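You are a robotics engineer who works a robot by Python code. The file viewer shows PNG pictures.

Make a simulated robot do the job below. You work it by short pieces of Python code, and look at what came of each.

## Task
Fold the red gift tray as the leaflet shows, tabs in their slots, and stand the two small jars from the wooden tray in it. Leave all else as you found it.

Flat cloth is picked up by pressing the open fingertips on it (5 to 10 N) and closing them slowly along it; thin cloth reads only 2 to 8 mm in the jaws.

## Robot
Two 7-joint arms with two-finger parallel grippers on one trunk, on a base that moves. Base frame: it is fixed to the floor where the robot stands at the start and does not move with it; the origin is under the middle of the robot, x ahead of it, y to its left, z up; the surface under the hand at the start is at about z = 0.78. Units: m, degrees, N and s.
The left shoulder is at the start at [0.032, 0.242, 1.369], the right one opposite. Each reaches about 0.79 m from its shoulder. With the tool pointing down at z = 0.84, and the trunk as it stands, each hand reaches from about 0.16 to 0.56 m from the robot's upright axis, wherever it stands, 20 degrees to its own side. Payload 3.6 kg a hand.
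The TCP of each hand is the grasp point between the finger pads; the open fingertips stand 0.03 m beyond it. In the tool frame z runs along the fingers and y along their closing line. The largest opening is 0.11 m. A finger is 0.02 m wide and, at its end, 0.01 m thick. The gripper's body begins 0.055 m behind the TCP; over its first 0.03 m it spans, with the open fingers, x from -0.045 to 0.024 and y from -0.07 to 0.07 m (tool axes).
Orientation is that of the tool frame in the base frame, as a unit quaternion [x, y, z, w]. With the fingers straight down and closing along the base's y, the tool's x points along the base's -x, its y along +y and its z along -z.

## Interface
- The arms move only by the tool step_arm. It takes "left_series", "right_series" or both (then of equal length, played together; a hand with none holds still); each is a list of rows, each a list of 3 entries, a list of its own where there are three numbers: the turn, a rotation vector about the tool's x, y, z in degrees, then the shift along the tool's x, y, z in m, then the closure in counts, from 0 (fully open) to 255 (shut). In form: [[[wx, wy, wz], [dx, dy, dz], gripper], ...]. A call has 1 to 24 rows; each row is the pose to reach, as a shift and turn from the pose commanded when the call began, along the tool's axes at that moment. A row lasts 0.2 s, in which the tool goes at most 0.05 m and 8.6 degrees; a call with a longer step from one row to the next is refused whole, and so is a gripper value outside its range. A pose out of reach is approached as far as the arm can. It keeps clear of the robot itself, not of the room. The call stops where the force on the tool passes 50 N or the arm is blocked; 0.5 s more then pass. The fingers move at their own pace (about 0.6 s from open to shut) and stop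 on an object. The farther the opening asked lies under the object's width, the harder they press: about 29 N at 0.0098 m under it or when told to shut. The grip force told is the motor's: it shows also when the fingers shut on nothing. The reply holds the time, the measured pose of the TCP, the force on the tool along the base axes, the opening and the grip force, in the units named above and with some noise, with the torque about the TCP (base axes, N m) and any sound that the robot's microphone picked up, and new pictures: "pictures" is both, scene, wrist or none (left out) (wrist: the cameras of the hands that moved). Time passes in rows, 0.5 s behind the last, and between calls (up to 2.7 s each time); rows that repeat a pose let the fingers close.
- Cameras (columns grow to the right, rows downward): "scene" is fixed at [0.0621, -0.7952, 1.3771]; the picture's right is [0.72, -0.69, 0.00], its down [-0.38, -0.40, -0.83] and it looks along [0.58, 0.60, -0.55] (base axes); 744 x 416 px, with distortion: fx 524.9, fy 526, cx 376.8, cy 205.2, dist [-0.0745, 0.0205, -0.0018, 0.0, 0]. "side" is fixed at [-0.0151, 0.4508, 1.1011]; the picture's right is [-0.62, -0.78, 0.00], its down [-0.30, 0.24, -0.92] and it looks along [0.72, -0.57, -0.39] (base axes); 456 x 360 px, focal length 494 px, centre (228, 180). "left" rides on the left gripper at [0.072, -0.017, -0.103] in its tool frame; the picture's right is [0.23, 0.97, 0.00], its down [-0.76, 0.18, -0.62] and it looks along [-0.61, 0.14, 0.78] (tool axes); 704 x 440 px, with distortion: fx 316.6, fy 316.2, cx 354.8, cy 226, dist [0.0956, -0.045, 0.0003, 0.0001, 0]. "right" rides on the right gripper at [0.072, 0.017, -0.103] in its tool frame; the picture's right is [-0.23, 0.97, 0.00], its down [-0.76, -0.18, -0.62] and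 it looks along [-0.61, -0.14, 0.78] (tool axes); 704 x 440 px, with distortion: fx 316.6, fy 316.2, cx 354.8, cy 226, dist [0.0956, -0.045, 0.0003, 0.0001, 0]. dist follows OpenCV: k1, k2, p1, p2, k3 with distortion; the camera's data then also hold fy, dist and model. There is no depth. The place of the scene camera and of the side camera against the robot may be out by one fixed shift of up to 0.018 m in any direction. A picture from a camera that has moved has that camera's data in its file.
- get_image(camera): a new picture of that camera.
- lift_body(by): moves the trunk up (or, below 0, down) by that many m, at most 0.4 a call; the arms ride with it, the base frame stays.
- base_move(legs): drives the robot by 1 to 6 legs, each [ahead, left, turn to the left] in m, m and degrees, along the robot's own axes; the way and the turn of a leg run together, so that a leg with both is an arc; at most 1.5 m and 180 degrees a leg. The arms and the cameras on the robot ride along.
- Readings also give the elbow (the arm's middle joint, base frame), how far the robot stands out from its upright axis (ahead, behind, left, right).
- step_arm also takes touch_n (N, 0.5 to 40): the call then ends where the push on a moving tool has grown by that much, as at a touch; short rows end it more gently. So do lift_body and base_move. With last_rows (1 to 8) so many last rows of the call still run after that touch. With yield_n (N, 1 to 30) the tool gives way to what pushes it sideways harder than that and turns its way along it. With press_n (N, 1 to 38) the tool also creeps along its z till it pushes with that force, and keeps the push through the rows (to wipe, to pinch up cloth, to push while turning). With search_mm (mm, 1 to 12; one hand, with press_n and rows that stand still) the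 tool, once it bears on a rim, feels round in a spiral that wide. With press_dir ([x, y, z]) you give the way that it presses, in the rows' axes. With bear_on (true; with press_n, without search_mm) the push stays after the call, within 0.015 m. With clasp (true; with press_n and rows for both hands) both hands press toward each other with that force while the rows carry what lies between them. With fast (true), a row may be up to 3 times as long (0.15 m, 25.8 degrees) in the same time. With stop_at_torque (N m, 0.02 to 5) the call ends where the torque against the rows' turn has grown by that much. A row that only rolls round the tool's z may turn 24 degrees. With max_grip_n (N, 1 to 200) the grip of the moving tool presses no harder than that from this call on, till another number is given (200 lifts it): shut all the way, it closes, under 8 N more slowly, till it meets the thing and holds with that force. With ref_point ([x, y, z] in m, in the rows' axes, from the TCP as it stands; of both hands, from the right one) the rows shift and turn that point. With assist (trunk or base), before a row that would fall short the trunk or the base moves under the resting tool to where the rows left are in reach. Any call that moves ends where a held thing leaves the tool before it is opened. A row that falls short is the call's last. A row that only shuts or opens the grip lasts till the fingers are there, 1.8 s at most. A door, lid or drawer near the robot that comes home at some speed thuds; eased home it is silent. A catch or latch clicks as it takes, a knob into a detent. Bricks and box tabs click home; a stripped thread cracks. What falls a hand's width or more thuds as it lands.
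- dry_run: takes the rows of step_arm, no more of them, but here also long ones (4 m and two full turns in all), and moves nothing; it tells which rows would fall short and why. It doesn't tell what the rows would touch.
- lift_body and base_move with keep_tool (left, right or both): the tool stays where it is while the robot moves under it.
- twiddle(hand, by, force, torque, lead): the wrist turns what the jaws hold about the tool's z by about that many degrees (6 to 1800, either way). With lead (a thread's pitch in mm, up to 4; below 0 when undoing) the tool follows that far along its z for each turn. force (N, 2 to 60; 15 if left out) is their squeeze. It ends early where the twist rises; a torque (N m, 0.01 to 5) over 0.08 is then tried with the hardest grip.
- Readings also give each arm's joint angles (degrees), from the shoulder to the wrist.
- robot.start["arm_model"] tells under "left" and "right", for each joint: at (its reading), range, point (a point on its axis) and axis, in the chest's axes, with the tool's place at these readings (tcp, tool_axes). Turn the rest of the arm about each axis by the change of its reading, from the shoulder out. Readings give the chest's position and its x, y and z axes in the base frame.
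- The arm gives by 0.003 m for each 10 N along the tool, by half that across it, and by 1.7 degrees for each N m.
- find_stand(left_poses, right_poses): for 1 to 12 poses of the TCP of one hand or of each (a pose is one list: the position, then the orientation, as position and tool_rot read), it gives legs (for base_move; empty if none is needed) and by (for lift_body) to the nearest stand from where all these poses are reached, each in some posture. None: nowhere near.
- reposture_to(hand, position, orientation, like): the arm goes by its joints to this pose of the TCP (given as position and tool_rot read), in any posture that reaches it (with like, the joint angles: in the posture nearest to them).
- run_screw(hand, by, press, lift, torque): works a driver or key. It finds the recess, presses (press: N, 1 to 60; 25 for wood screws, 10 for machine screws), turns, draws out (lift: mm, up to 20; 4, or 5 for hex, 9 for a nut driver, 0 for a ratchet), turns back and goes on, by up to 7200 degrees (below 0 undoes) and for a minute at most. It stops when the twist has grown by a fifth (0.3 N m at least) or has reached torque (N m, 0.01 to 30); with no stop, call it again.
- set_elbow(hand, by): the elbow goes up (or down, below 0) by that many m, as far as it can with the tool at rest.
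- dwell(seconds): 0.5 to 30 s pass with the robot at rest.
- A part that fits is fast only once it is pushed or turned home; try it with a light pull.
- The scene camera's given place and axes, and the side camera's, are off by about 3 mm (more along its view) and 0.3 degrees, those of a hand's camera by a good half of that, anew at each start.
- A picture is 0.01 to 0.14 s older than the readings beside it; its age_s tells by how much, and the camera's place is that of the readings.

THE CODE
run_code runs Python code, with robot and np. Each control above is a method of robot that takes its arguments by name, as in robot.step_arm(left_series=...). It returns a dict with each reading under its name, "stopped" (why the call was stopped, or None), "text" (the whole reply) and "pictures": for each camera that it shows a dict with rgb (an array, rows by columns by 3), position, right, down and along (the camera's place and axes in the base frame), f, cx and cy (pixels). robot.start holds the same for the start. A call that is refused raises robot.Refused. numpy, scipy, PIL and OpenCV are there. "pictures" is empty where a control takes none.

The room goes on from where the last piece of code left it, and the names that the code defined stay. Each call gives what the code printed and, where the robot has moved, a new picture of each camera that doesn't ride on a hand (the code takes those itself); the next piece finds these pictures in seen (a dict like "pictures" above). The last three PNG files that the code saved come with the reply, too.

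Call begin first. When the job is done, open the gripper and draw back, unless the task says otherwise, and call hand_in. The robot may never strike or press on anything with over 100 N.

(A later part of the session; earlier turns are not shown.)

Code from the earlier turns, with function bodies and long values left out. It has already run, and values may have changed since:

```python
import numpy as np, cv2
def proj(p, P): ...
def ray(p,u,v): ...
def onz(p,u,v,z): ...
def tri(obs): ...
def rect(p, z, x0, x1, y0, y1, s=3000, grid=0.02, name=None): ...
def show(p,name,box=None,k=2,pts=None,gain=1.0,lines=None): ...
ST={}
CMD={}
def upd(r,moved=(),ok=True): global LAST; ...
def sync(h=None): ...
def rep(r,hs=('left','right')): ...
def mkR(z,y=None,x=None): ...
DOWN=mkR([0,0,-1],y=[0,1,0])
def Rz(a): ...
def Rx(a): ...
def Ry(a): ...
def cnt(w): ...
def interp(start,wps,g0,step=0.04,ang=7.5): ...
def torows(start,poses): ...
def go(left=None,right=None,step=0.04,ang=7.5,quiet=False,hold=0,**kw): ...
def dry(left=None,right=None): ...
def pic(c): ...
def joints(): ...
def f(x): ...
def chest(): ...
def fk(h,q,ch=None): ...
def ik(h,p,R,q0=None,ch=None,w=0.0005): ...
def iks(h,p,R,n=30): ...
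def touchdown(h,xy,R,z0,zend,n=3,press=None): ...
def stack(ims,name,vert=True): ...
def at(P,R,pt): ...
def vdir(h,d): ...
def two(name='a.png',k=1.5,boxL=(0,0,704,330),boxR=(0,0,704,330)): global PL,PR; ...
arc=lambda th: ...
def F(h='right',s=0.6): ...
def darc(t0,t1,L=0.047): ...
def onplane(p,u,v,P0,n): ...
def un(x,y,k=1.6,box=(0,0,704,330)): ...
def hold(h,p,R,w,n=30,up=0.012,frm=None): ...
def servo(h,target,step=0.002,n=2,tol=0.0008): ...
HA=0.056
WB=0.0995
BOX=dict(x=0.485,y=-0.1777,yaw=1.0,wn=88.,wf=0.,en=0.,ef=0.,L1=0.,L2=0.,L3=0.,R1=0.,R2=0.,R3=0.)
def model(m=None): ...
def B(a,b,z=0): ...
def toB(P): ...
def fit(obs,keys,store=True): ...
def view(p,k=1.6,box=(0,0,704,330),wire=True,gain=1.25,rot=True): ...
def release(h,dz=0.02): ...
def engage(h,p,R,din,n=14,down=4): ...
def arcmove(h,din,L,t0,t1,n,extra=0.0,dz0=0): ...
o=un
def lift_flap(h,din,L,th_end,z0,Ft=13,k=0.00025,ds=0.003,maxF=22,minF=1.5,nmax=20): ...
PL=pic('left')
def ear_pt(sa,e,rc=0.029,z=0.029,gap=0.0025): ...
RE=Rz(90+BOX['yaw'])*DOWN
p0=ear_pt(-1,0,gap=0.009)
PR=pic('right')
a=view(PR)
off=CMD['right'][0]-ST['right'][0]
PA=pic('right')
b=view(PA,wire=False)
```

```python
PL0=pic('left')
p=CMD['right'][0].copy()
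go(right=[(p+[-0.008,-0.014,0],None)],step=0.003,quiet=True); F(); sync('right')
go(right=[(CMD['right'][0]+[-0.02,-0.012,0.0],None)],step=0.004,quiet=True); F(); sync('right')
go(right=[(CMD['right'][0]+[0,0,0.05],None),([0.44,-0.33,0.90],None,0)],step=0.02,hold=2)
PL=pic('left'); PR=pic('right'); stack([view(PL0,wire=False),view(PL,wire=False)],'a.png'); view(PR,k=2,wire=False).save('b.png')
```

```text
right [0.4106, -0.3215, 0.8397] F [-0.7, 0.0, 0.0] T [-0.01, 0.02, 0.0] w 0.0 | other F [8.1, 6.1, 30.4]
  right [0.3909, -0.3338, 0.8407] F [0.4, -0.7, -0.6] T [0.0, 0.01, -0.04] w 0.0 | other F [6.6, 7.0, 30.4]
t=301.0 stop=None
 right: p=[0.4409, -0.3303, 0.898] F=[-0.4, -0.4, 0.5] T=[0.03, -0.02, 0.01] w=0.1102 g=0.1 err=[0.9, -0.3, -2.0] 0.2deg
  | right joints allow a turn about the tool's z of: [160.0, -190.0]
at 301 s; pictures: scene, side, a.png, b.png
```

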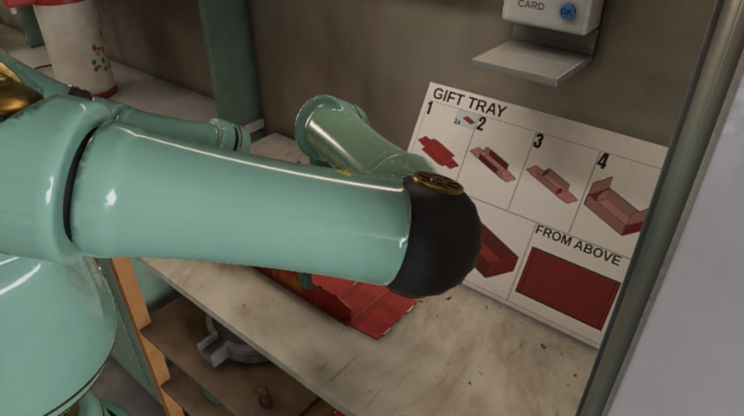

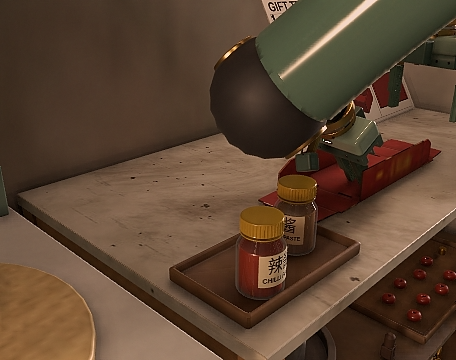

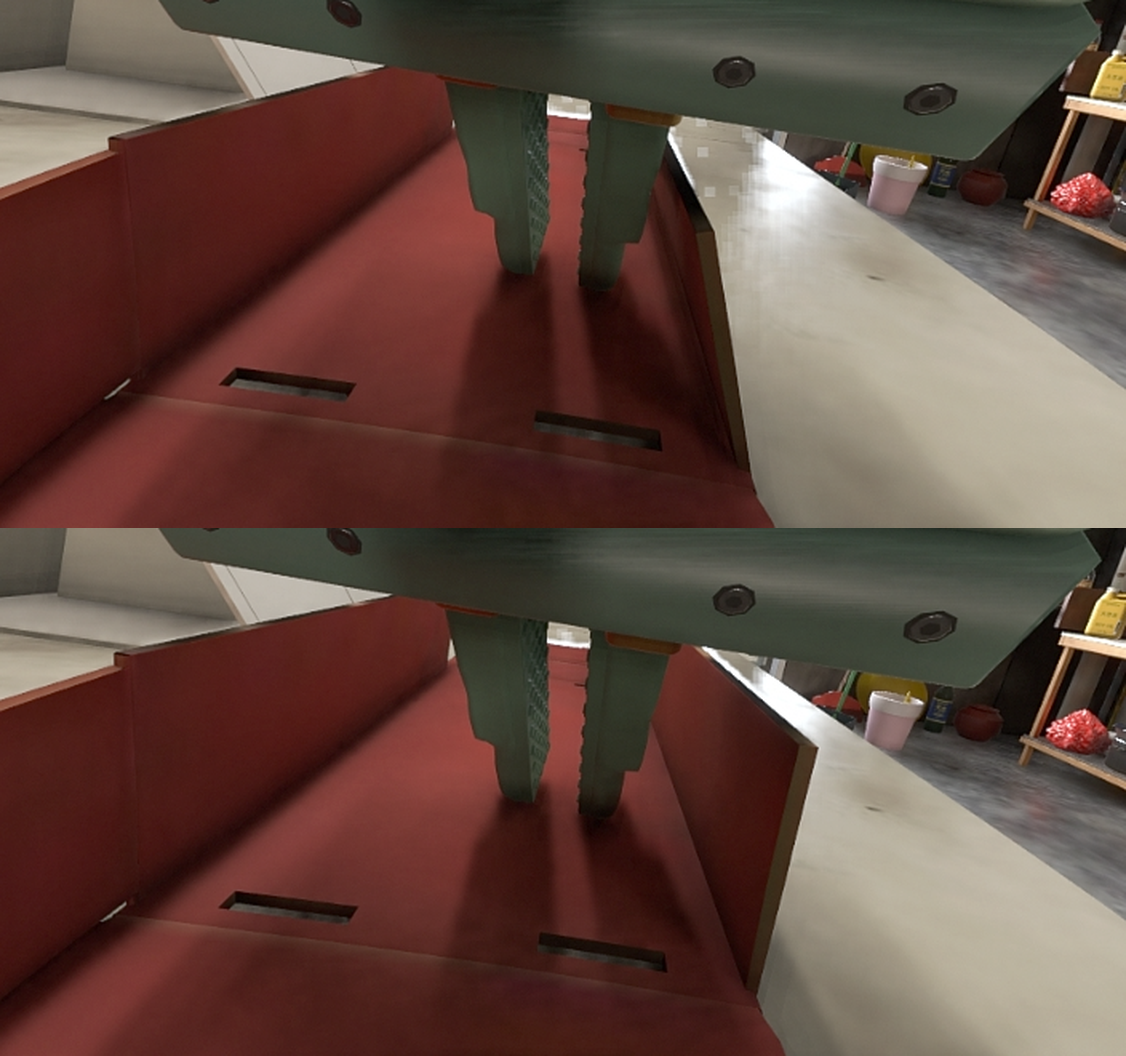

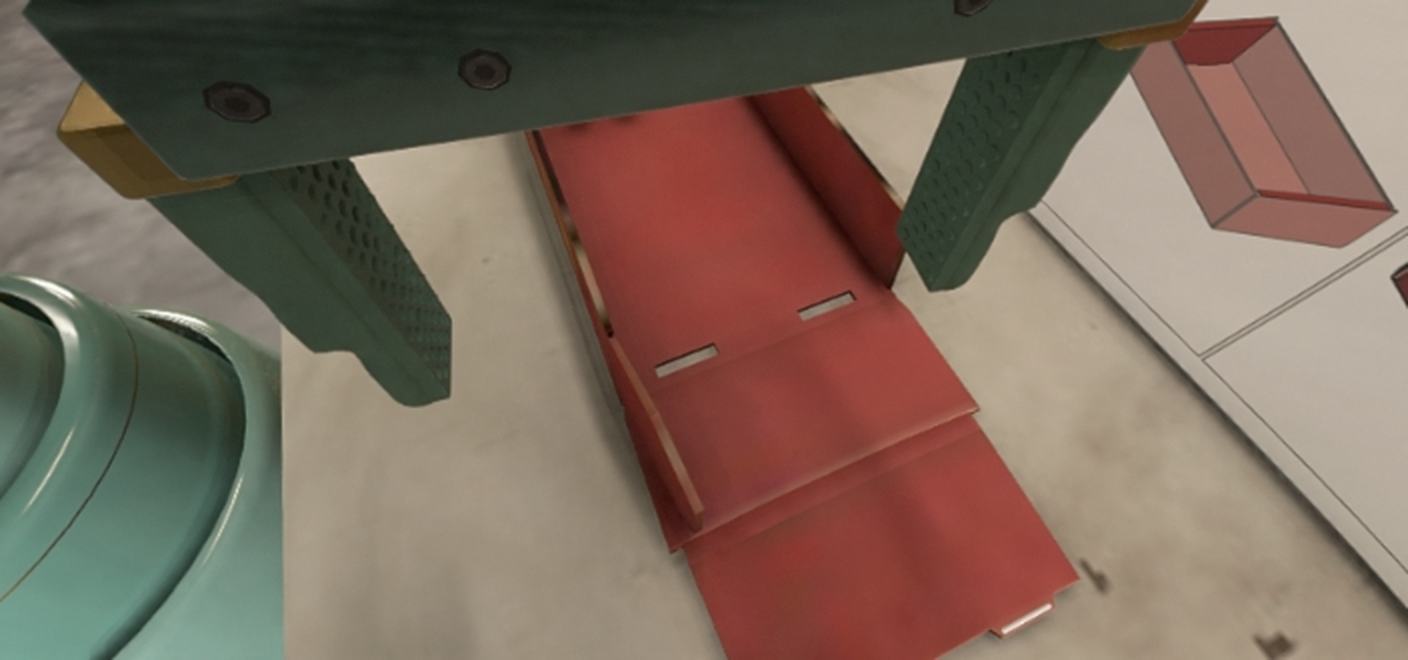

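```python
o2=lambda x,y:un(x,y,k=2); ob=lambda x,y:un(x,y-528)
BOX.update(yaw=6,x=0.455,en=10)
fit([(PL,'sfLoo',ob(219,907)),(PL,'sfLio',ob(349,922)),(PL,'sfLii',ob(358,907)),(PL,'sfLoi',ob(236,892)),(PL,'snLii',ob(540,933)),(PL,'snLoi',ob(665,952)),(PL,'snLoo',ob(666,972)),(PL,'wnL1',ob(801,742)),(PL,'wfL1',ob(130,656)),
 (PR,'snRoi',o2(654,366)),(PR,'snRio',o2(719,355)),(PR,'sfRii',o2(798,310)),(PR,'sfRoo',o2(856,301)),(PR,'R3f1',o2(1079,579)),(PR,'R1f1',o2(980,409)),(PR,'R1n1',o2(670,549)),(PR,'en3',o2(704,512))],['x','y','yaw','wn','wf','en'])
stack([view(PL),view(PR)],'a.png')
```

```text
{'x': 0.4617, 'y': -0.2031, 'yaw': 7.9812, 'wn': 92.3166, 'wf': 95.2708, 'en': 8.7905} res [1.2, -2.6, 1.9, -2.5, 0.4, -0.8, 0.8, -1.3, -1.4, 0.6, 0.6, 1.2, -1.2, 1.2, -0.1, 0.6, 0.0, -0.1, -0.9, -2.3, 0.0, -1.6, 0.2, -2.3, 0.1, -1.5, 1.2, -0.5, 0.9, -1.2, -1.4, -3.2, -0.4, -0.6]
at 301 s; pictures: a.png
```

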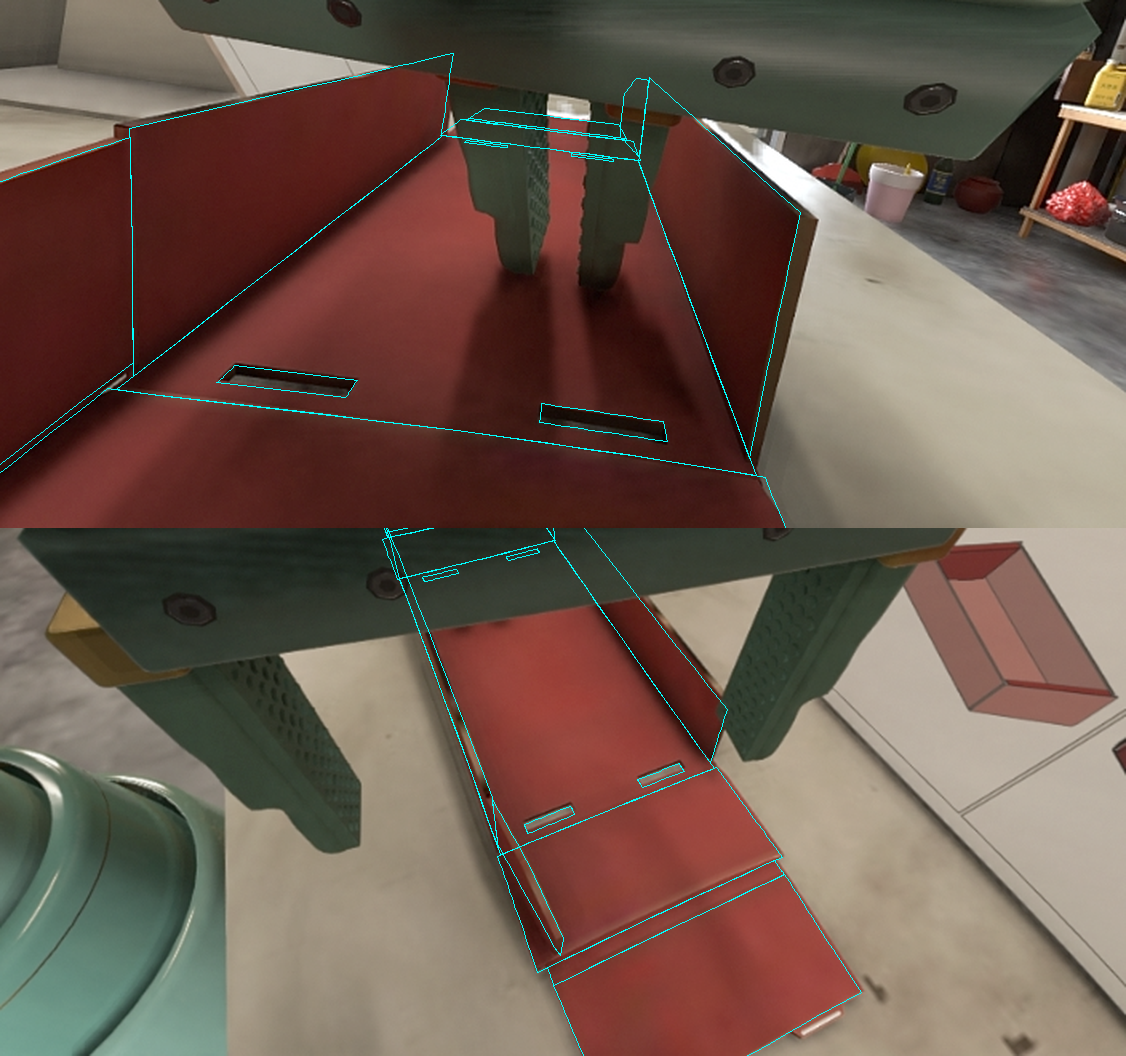

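```python
def RHold(h,t=35): return Rz(BOX['yaw'])*(Rx(-t)*Rz(-90)*DOWN if h=='left' else Rx(t)*Rz(90)*DOWN)
def holdat(h,a,b,t=35,w=0.03,n=28):
    R=RHold(h,t); hold(h,at(B(a,b,0.002),R,[0.01,0,0.03]),R,w,n)
release('left',0.010)
holdat('left',0.0,0.005,w=0.04)
WE=0.035
def ear_pose(sa,e,z=0.0075,gap=0.0025,rc=0.042):
    er=np.radians(e); v=np.array([np.sin(er),-np.cos(er)]); n=np.array([-np.cos(er),-np.sin(er)]); H=np.array([-HA,-WB])
    C=H+rc*v+gap*n if e<=90 else H+(rc-0.015)*v+gap*n+[0.015,0]
    c=(C+[WE/2,-0.01])*(-sa)
    return B(c[0],c[1],z+0.03)
RE=Rz(90+BOX['yaw'])*DOWN
sync('right')
p0=ear_pose(-1,0,gap=0.004)
go(right=[(p0+[0,0,0.06],RE,cnt(WE)),(p0+[0,0,0.01],RE)],step=0.02,hold=1)
servo('right',p0,step=0.004); F()
off=CMD['right'][0]-ST['right'][0]
PR=pic('right'); a=view(PR)
go(right=[(ear_pose(-1,e)+off,None) for e in range(6,61,6)],step=0.005,touch_n=5); F()
PA=pic('right'); b=view(PA,wire=False); stack([a,b],'a.png')
```

```text
t=305.6 stop=stopped in row 8 (left hand): the force on the tool changed by as much as was asked; the commanded pose now lies on the row's line, as far along as the tool got
 left: p=[0.4608, -0.1892, 0.8122] F=[-0.8, 1.0, 1.4] T=[-0.01, 0.02, -0.04] w=0.0408 g=0.3 err=[1.0, 0.0, 7.9] 0.4deg
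  | left joints allow a turn about the tool's z of: [160.0, -190.0]
  | stopped in row 8 (left hand): the force on the tool changed by as much as was asked; the commanded pose now lies on the row's line, as far along as the tool got
t=307.2 stop=None
 left: p=[0.4609, -0.189, 0.8114] F=[-1.5, 2.7, 27.7] T=[-0.2, 0.14, -0.07] w=0.0408 g=0.3 err=[0.1, 0.2, -0.8] 1.0deg
  | left joints allow a turn about the tool's z of: [160.0, -190.0]
t=309.2 stop=None
 right: p=[0.4388, -0.3582, 0.8275] F=[-0.2, -1.1, 0.4] T=[-0.01, 0.04, -0.01] w=0.0348 g=0.0 err=[-1.8, 0.8, 0.0] 0.3deg
  | right joints allow a turn about the tool's z of: [180.0, -160.0]
  right [0.4409, -0.3596, 0.8185] F [-0.1, -0.3, -0.2] T [0.0, 0.01, -0.03] w 0.0348 | other F [-2.3, 2.9, 27.5]
t=314.0 stop=None
 right: p=[0.4784, -0.3325, 0.8165] F=[0.9, -0.5, 0.8] T=[-0.02, 0.05, 0.03] w=0.0343 g=0.5 err=[1.3, 1.5, 0.5] 0.3deg
  | right joints allow a turn about the tool's z of: [180.0, -160.0]
  right [0.4783, -0.3325, 0.8163] F [0.4, -0.4, -0.6] T [-0.02, 0.01, 0.03] w 0.0344 | other F [-2.2, 2.2, 27.8]
at 315 s; pictures: scene, side, a.png
```

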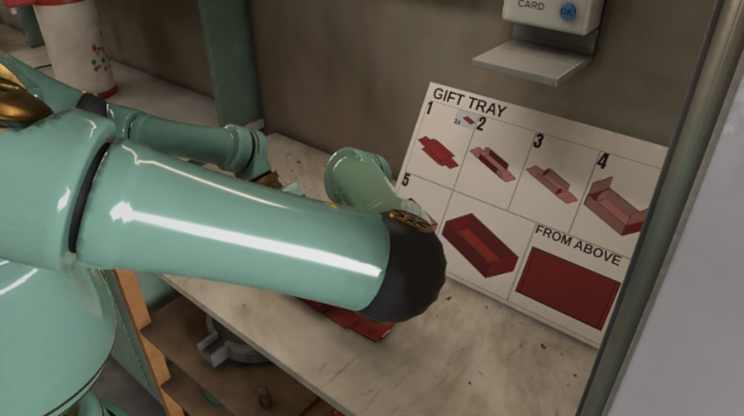

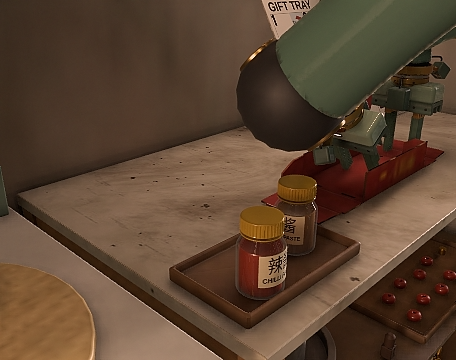

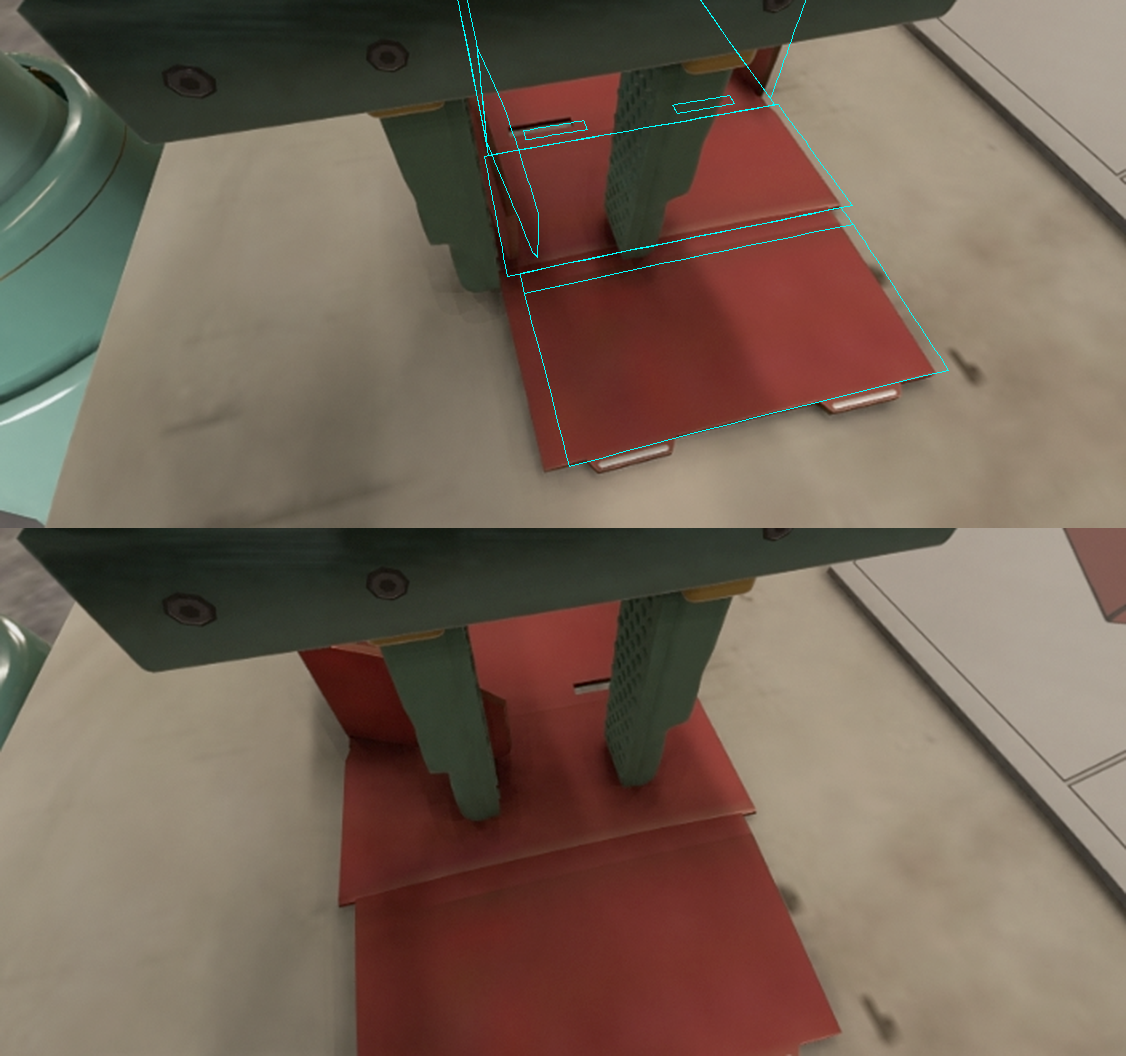

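```python
fit([(PR,'R3f1',un(935,373)),(PR,'R3n1',un(545,469)),(PR,'snRoi',un(508,128)),(PR,'snRii',un(571,118)),(PA,'R1n1',ob(338,904)),(PA,'R1f1',ob(756,810)),(PA,'R3f1',ob(841,1030)),(PA,'sfRii',ob(573,686))],['x','y','yaw'])
off=CMD['right'][0]-ST['right'][0]
go(right=[(ear_pose(-1,e)+off,None) for e in list(range(66,121,6))+[122]],step=0.005,touch_n=5); F()
PA=pic('right'); PA2=pic('left')
go(right=[(CMD['right'][0]+Rz(BOX['yaw']).apply([0,-0.035,0]),None)],step=0.005,quiet=True); F()
go(right=[(CMD['right'][0]+[0,0,0.05],None),(B(0,-0.12,0.11),None,0)],step=0.02,quiet=True,hold=2)
BOX['en']=90
PR=pic('right'); stack([view(PA,wire=False),view(PR)],'a.png')
```

```text
{'x': 0.4577, 'y': -0.204, 'yaw': 7.5183} res [2.3, -3.2, -0.8, -2.5, -2.0, -3.1, -0.7, -3.1, -4.1, 1.9, 1.6, -0.0, 3.3, 2.4, -0.9, 0.8]
t=317.3 stop=None
 right: p=[0.4707, -0.3013, 0.8171] F=[0.9, -0.2, 1.3] T=[0.03, 0.01, 0.01] w=0.0346 g=0.1 err=[0.7, 0.6, -0.1] 0.3deg
  | right joints allow a turn about the tool's z of: [180.0, -160.0]
  right [0.4707, -0.3016, 0.8169] F [0.7, -0.1, 0.3] T [-0.01, 0.06, 0.01] w 0.0346 | other F [-3.3, 3.0, 27.7]
  right [0.4759, -0.3359, 0.8182] F [-0.4, -0.3, 0.3] T [0.04, 0.01, -0.02] w 0.0345 | other F [-2.1, 2.7, 28.4]
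at 322 s; pictures: scene, side, a.png
```

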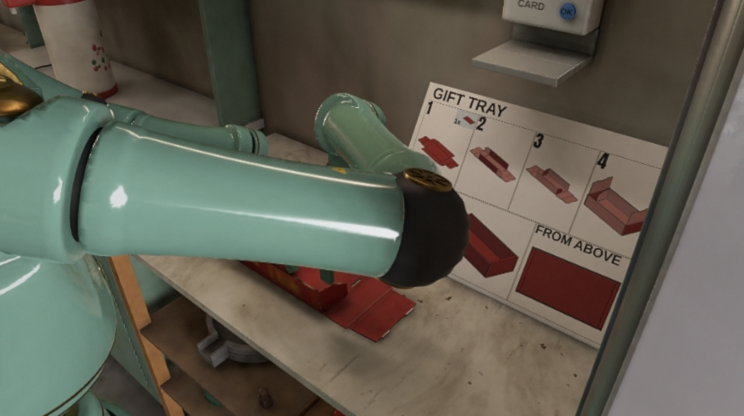

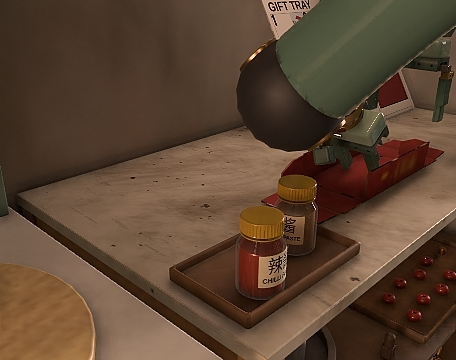

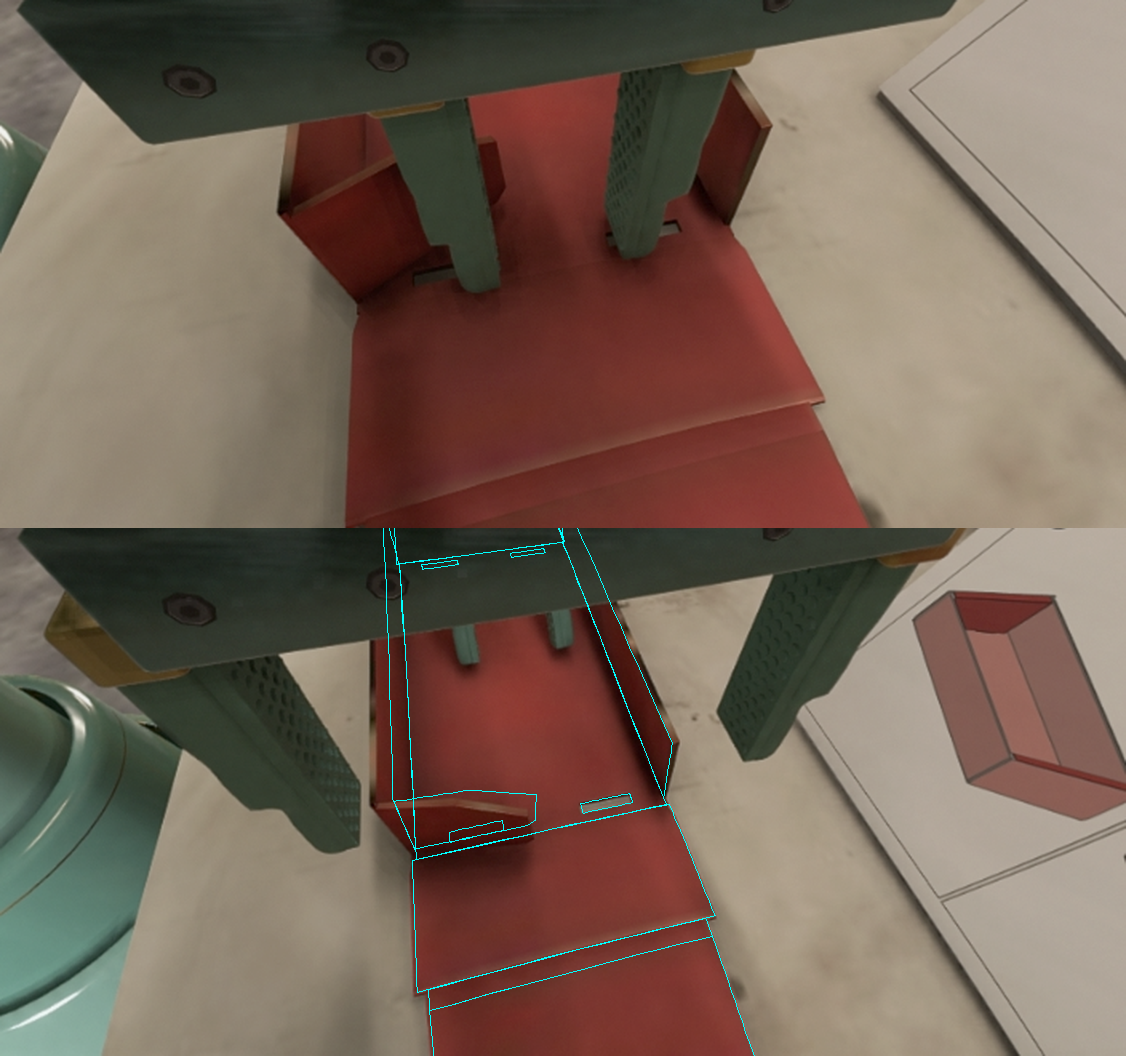

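```python
fit([(PR,'wnR1',ob(378,801)),(PR,'en3',ob(529,811)),(PR,'en4',ob(459,799)),(PR,'wfR1',ob(673,741))],['wn','wf','en'])
view(PR,k=5,box=(260,90,500,230),gain=1.6).save('a.png');view(PR,k=5,box=(260,90,500,230),gain=1.8,wire=False).save('b.png')
view(pic('left'),k=1.6,gain=1.6).save('c.png')
```

```text
{'wn': 86.431, 'wf': 94.8589, 'en': 80.5675} res [-0.6, -1.2, -0.9, 0.5, 0.9, -0.7, -0.4, -1.6]
at 322 s; pictures: a.png, b.png, c.png
```

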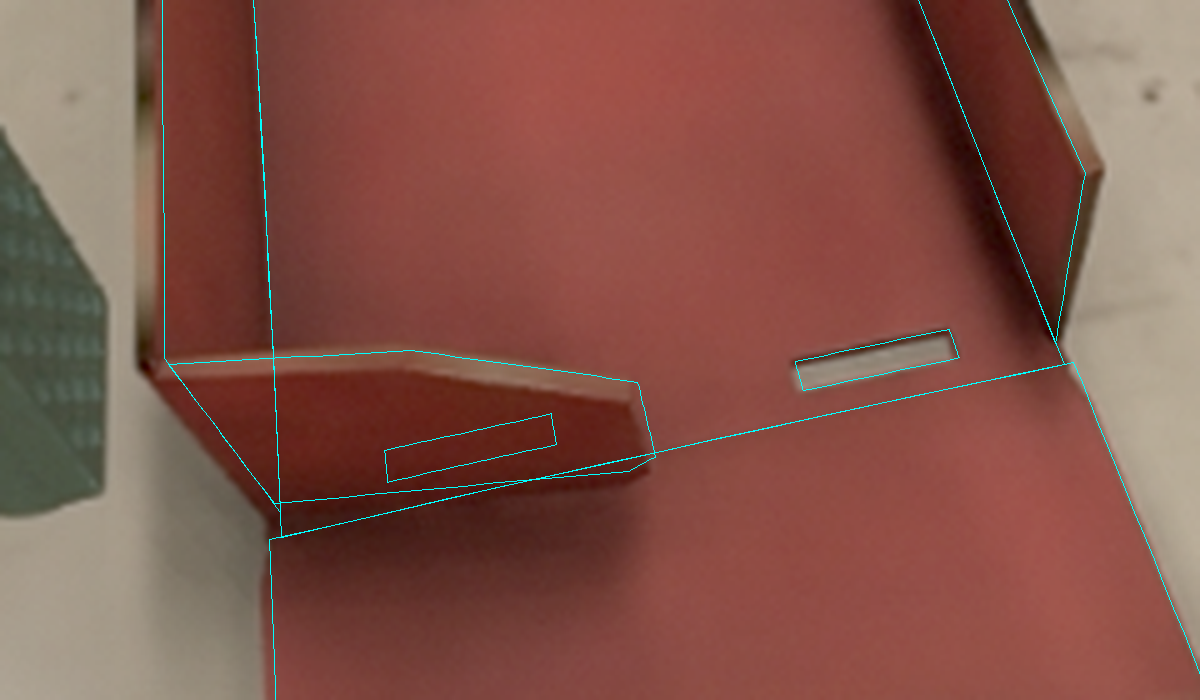

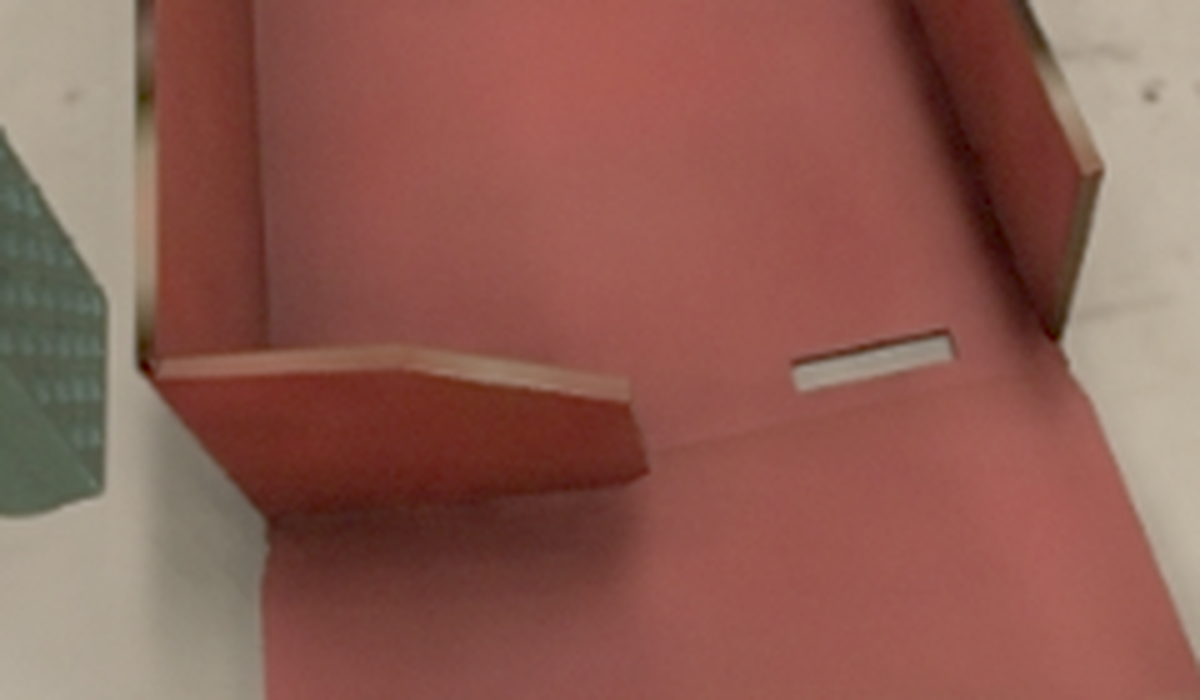

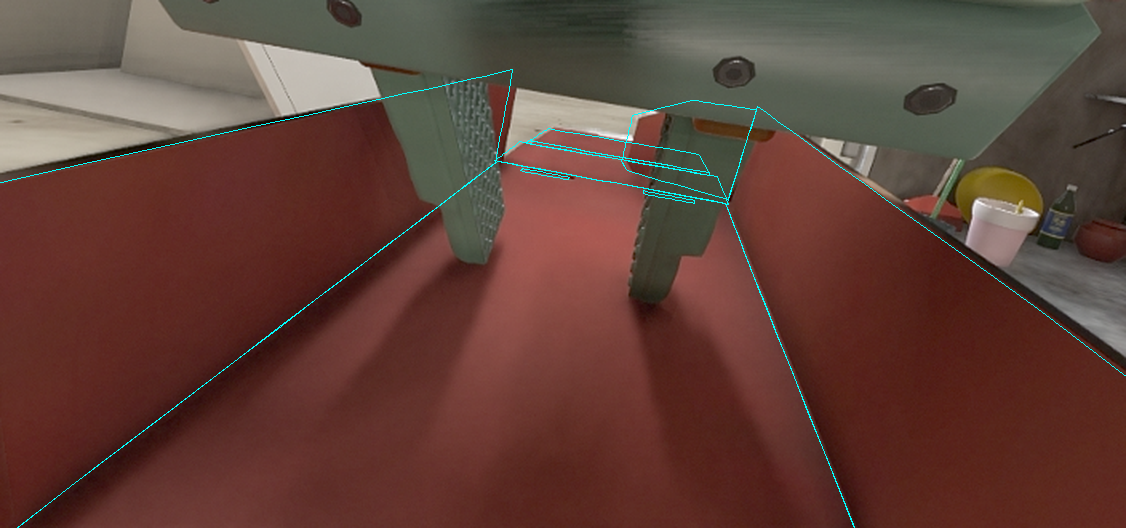

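```python
sync('right')
p0=ear_pose(-1,90,gap=0.018)
go(right=[(p0+[0,0,0.06],RE,cnt(WE)),(p0+[0,0,0.01],RE)],step=0.02,hold=1,quiet=True)
servo('right',p0,step=0.004)
off=CMD['right'][0]-ST['right'][0]
go(right=[(ear_pose(-1,e)+off,None) for e in list(range(90,127,6))+[132]],step=0.005,touch_n=5); F()
PA=pic('right')
go(right=[(CMD['right'][0]+Rz(BOX['yaw']).apply([0,-0.035,0]),None)],step=0.005,quiet=True)
go(right=[(CMD['right'][0]+[0,0,0.05],None),(B(0,-0.12,0.11),None,0)],step=0.02,quiet=True,hold=2)
BOX['en']=90
PR=pic('right'); stack([view(PA,wire=False),view(PR,k=4.6,box=(260,90,500,230),gain=1.6)],'a.png')
```

```text
t=327.6 stop=None
 right: p=[0.4698, -0.2978, 0.8184] F=[0.1, -1.0, 0.2] T=[0.0, 0.02, 0.04] w=0.0348 g=0.1 err=[0.5, 1.1, 0.2] 0.1deg
  | right joints allow a turn about the tool's z of: [180.0, -160.0]
  right [0.4699, -0.2976, 0.8183] F [-0.8, -0.3, 0.6] T [-0.02, 0.0, 0.05] w 0.0348 | other F [-2.1, 1.6, 28.2]
at 331 s; pictures: scene, side, a.png
```

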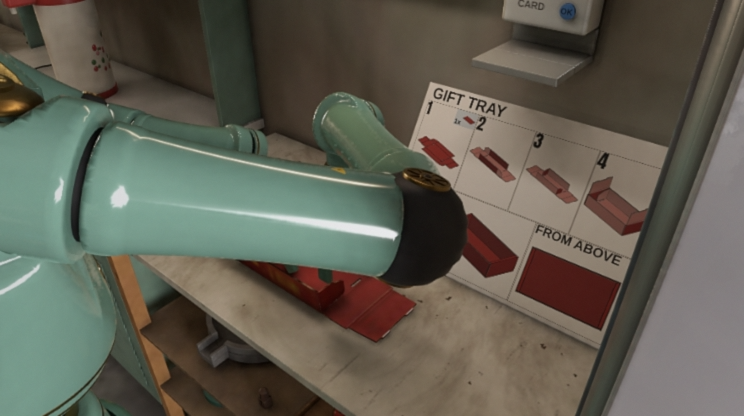

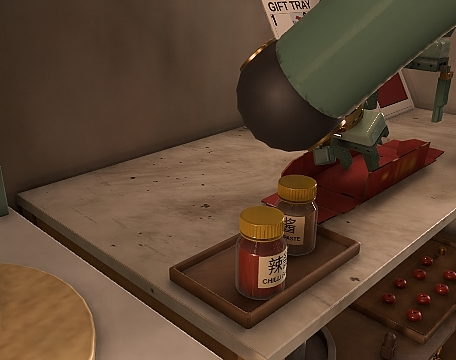

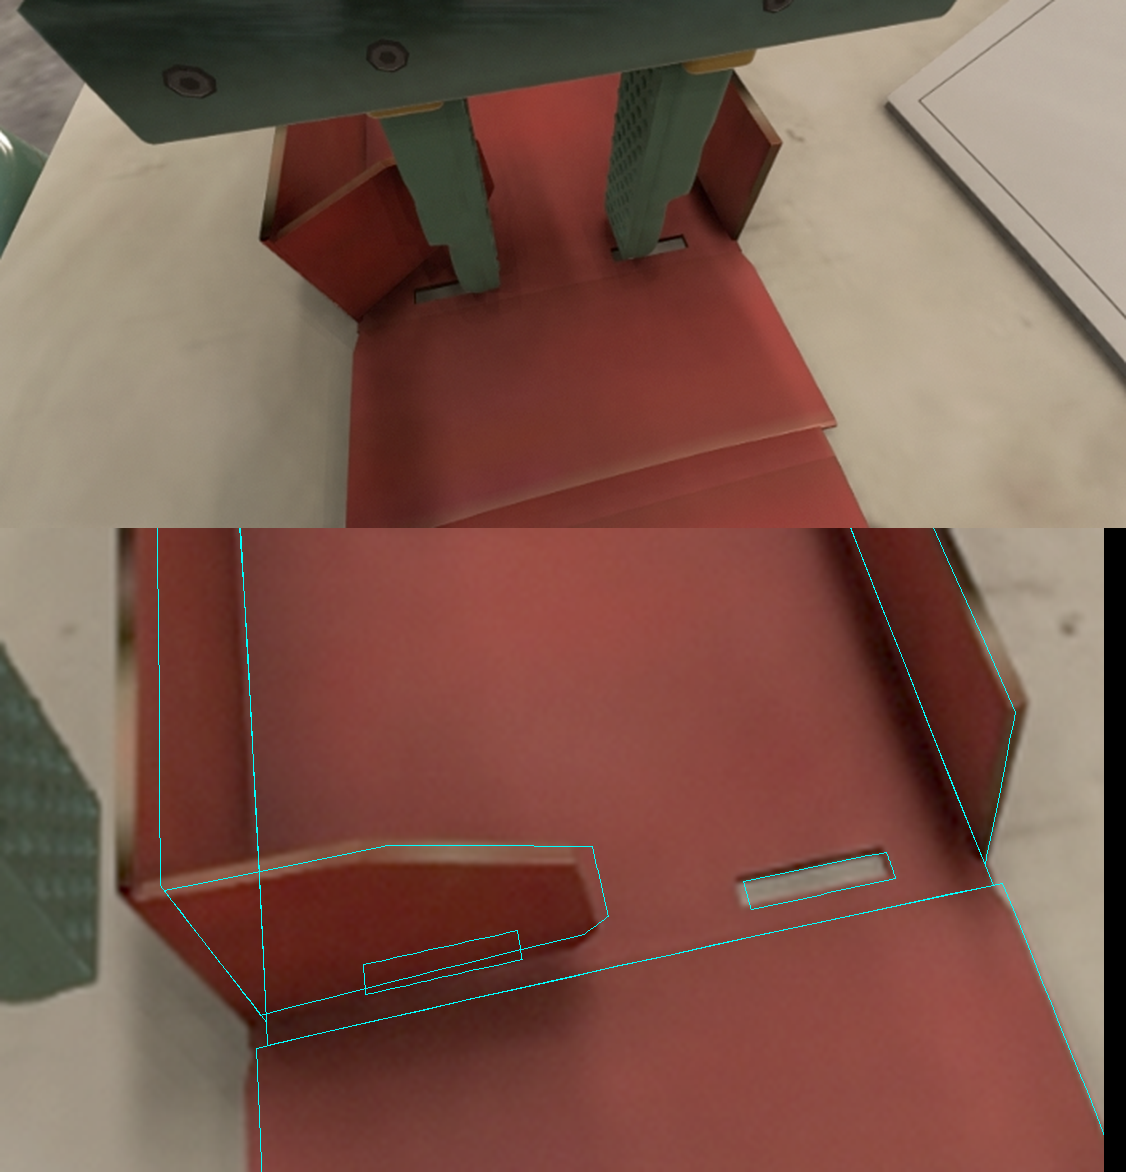

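```python
BOX['wn']=84.5
release('left',0.015)
RE_L=Rz(-90+BOX['yaw'])*DOWN
go(left=[(CMD['left'][0]+[0,0.0,0.055],None),(B(0.0,0.12,0.125),RE_L,0)],step=0.02,quiet=True,hold=1); sync()
R=RHold('right',30); ph=at(B(0,-0.02,0.002),R,[0.01,0,0.03])
print(ik('right',ph,R))
go(right=[(ph+[0,0,0.075],R,cnt(0.04))],step=0.02,quiet=True,hold=1); sync()
holdat('right',0,-0.02,t=30,w=0.04)
joints()
PL=pic('left'); PR=pic('right'); stack([view(PL),view(PR)],'a.png')
```

```text
(array([ 56.,  30., -75.,  87.,  98., -71., -31.]), 0.0, 0.0, array([ 0.293, -0.542,  1.038]))
t=340.3 stop=stopped in row 8 (right hand): the force on the tool changed by as much as was asked; the commanded pose now lies on the row's line, as far along as the tool got
 right: p=[0.4597, -0.23, 0.8147] F=[0.7, -0.3, 1.2] T=[0.0, -0.03, -0.01] w=0.0405 g=0.1 err=[-1.4, 0.1, 9.7] 0.3deg
  | right joints allow a turn about the tool's z of: [200.0, -140.0]
  | stopped in row 8 (right hand): the force on the tool changed by as much as was asked; the commanded pose now lies on the row's line, as far along as the tool got
t=341.9 stop=None
 right: p=[0.4595, -0.2306, 0.8128] F=[-2.5, -3.3, 27.5] T=[0.06, 0.28, 0.01] w=0.0408 g=0.8 err=[-0.2, -0.6, -1.9] 0.7deg
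  | right joints allow a turn about the tool's z of: [250.0, -140.0]
L [73.6, 26.3, -84.5, 102.7, 103.9, -109.0, 28.2] [0.3443, 0.1861, 1.1079] 
R [54.7, 30.3, -74.0, 87.4, 97.8, -70.7, -31.4] [0.2921, -0.544, 1.033] 
base [0.0178, -0.1659, -0.1] chest [0.0527, -0.1678, 1.2207] [0.518, 0.284, 0.414, 0.448]
at 342 s; pictures: scene, side, a.png
```

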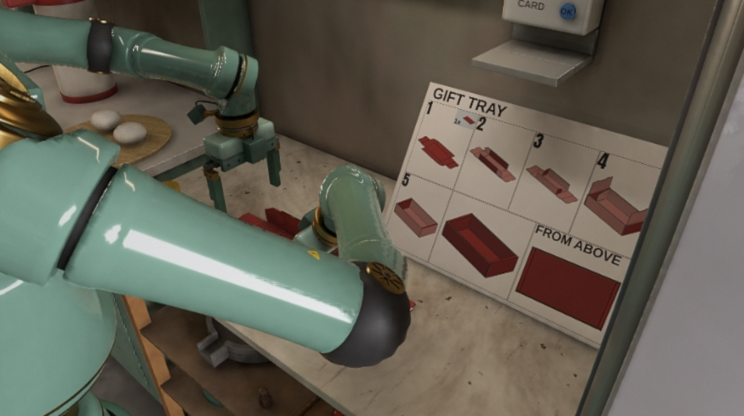

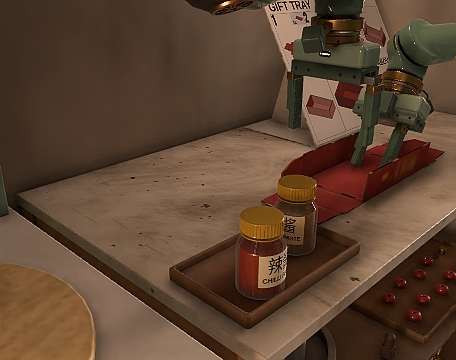

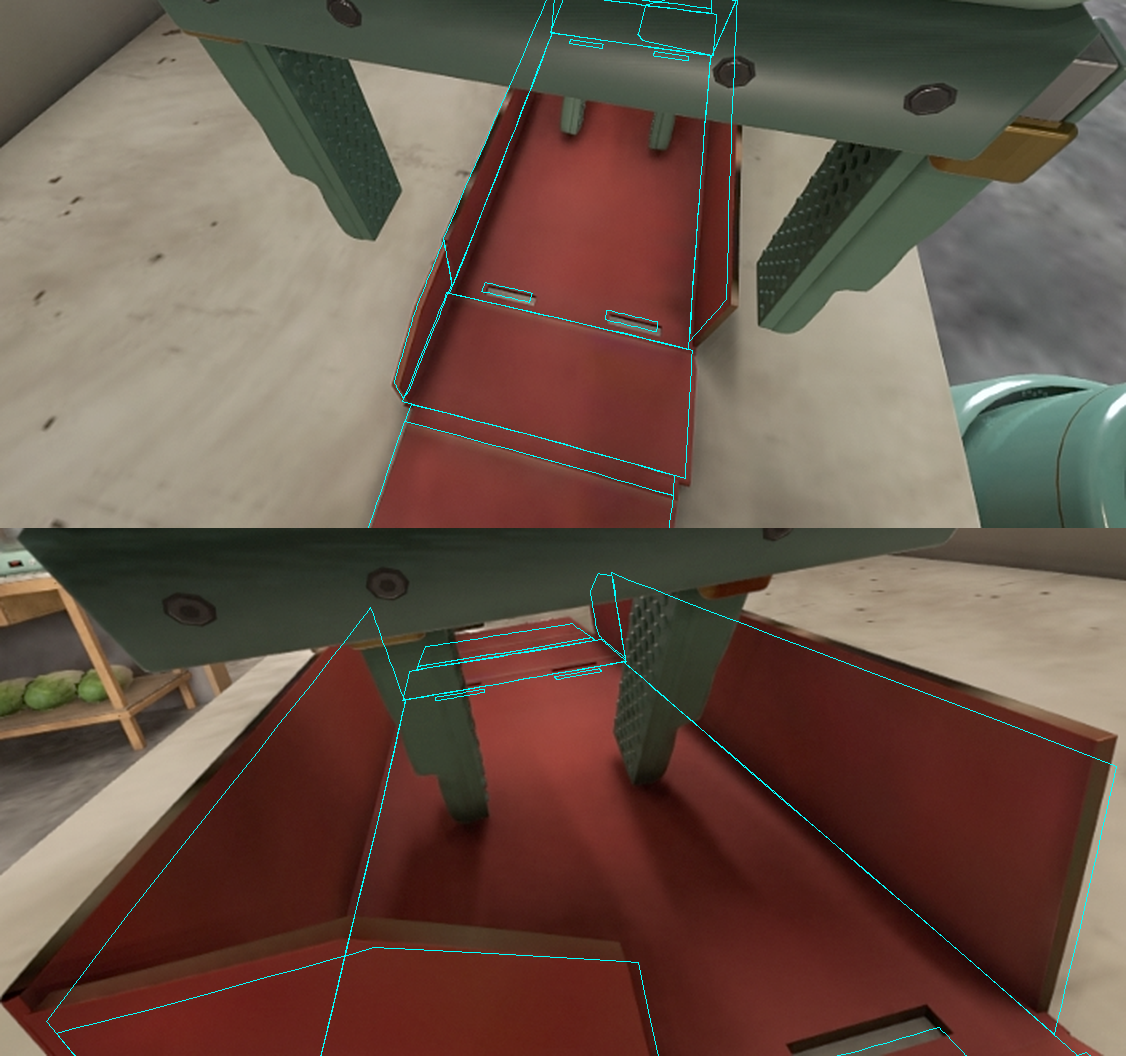

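```python
BOX['x']-=0.001; BOX['y']+=0.001
sync('left')
p0=ear_pose(1,0,gap=0.006)
go(left=[(p0+[0,0,0.06],RE_L,cnt(WE)),(p0+[0,0,0.01],RE_L)],step=0.02,hold=1,quiet=True)
servo('left',p0,step=0.004); F('left')
off=CMD['left'][0]-ST['left'][0]
PL=pic('left'); a=view(PL)
go(left=[(ear_pose(1,e)+off,None) for e in range(0,61,6)],step=0.005,touch_n=5); F('left')
PA=pic('left'); b=view(PA,wire=False); stack([a,b],'a.png')
```

```text
left [0.4812, -0.0464, 0.8163] F [-0.3, 0.1, 0.0] T [-0.02, -0.02, -0.02] w 0.0351 | other F [-3.6, -3.2, 27.0]
t=349.4 stop=None
 left: p=[0.4435, -0.0713, 0.816] F=[0.1, 0.7, -1.0] T=[0.01, 0.01, -0.02] w=0.035 g=0.5 err=[3.0, 0.3, -1.1] 0.2deg
  | left joints allow a turn about the tool's z of: [190.0, -150.0]
  left [0.4436, -0.0711, 0.816] F [0.8, 1.4, 0.4] T [0.03, -0.05, -0.01] w 0.035 | other F [-3.0, -2.9, 27.2]
at 350 s; pictures: scene, side, a.png
```

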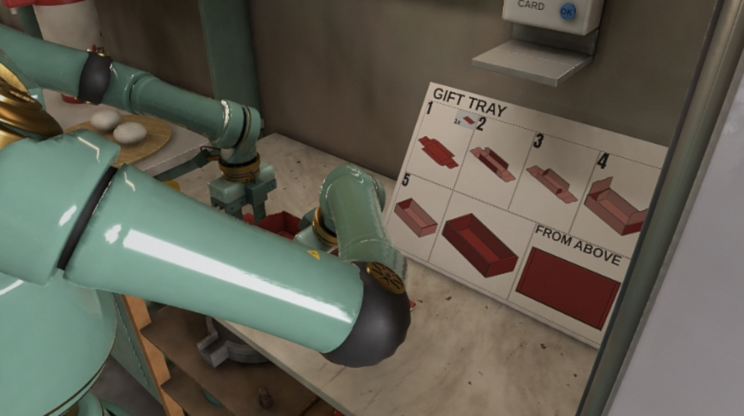

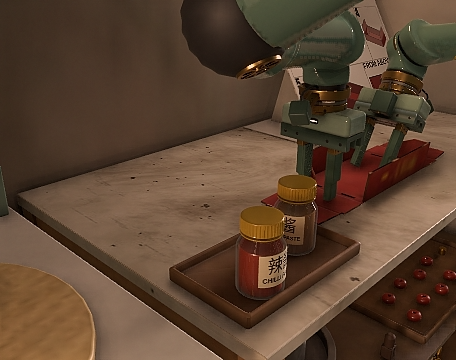

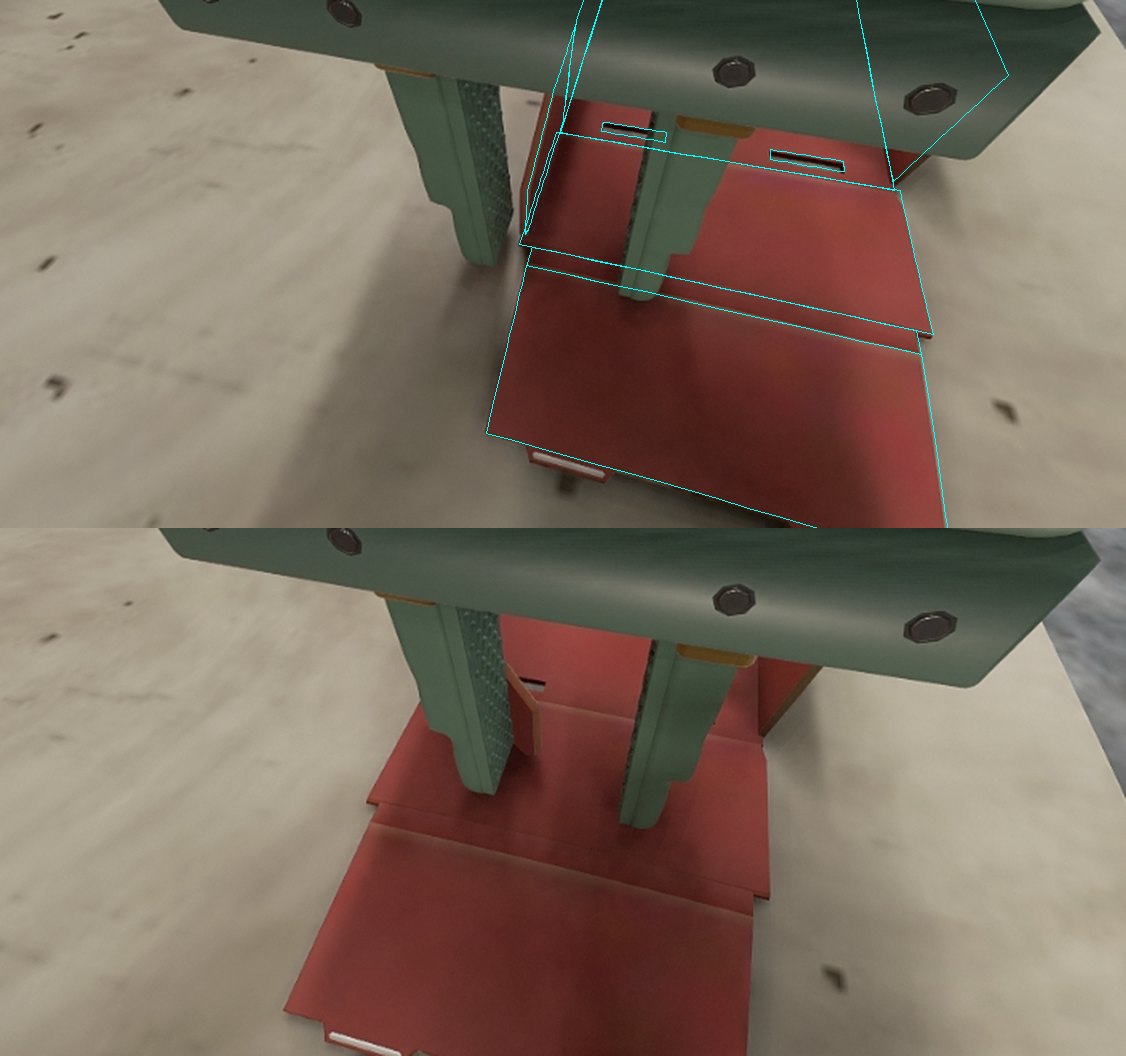

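```python
off=CMD['left'][0]-ST['left'][0]
go(left=[(ear_pose(1,e)+off,None) for e in list(range(66,127,6))+[130]],step=0.005,touch_n=5); F('left')
PA=pic('left')
go(left=[(CMD['left'][0]+Rz(BOX['yaw']).apply([0,0.035,0]),None)],step=0.005,quiet=True)
go(left=[(CMD['left'][0]+[0,0,0.05],None),(B(0,0.12,0.11),None,0)],step=0.02,quiet=True,hold=2)
BOX['ef']=90
PL=pic('left'); stack([view(PA,wire=False),view(PL,k=4.6,box=(210,70,450,210),gain=1.6)],'a.png')
```

```text
t=353.0 stop=None
 left: p=[0.4431, -0.11, 0.8188] F=[-0.6, 1.2, -0.2] T=[0.0, 0.03, 0.01] w=0.0349 g=0.0 err=[0.6, 0.1, 0.2] 0.4deg
  | left joints allow a turn about the tool's z of: [190.0, -150.0]
  left [0.443, -0.1104, 0.8191] F [-0.8, 0.9, 0.2] T [-0.01, 0.02, 0.01] w 0.0349 | other F [-2.4, -2.6, 27.1]
at 357 s; pictures: scene, side, a.png
```

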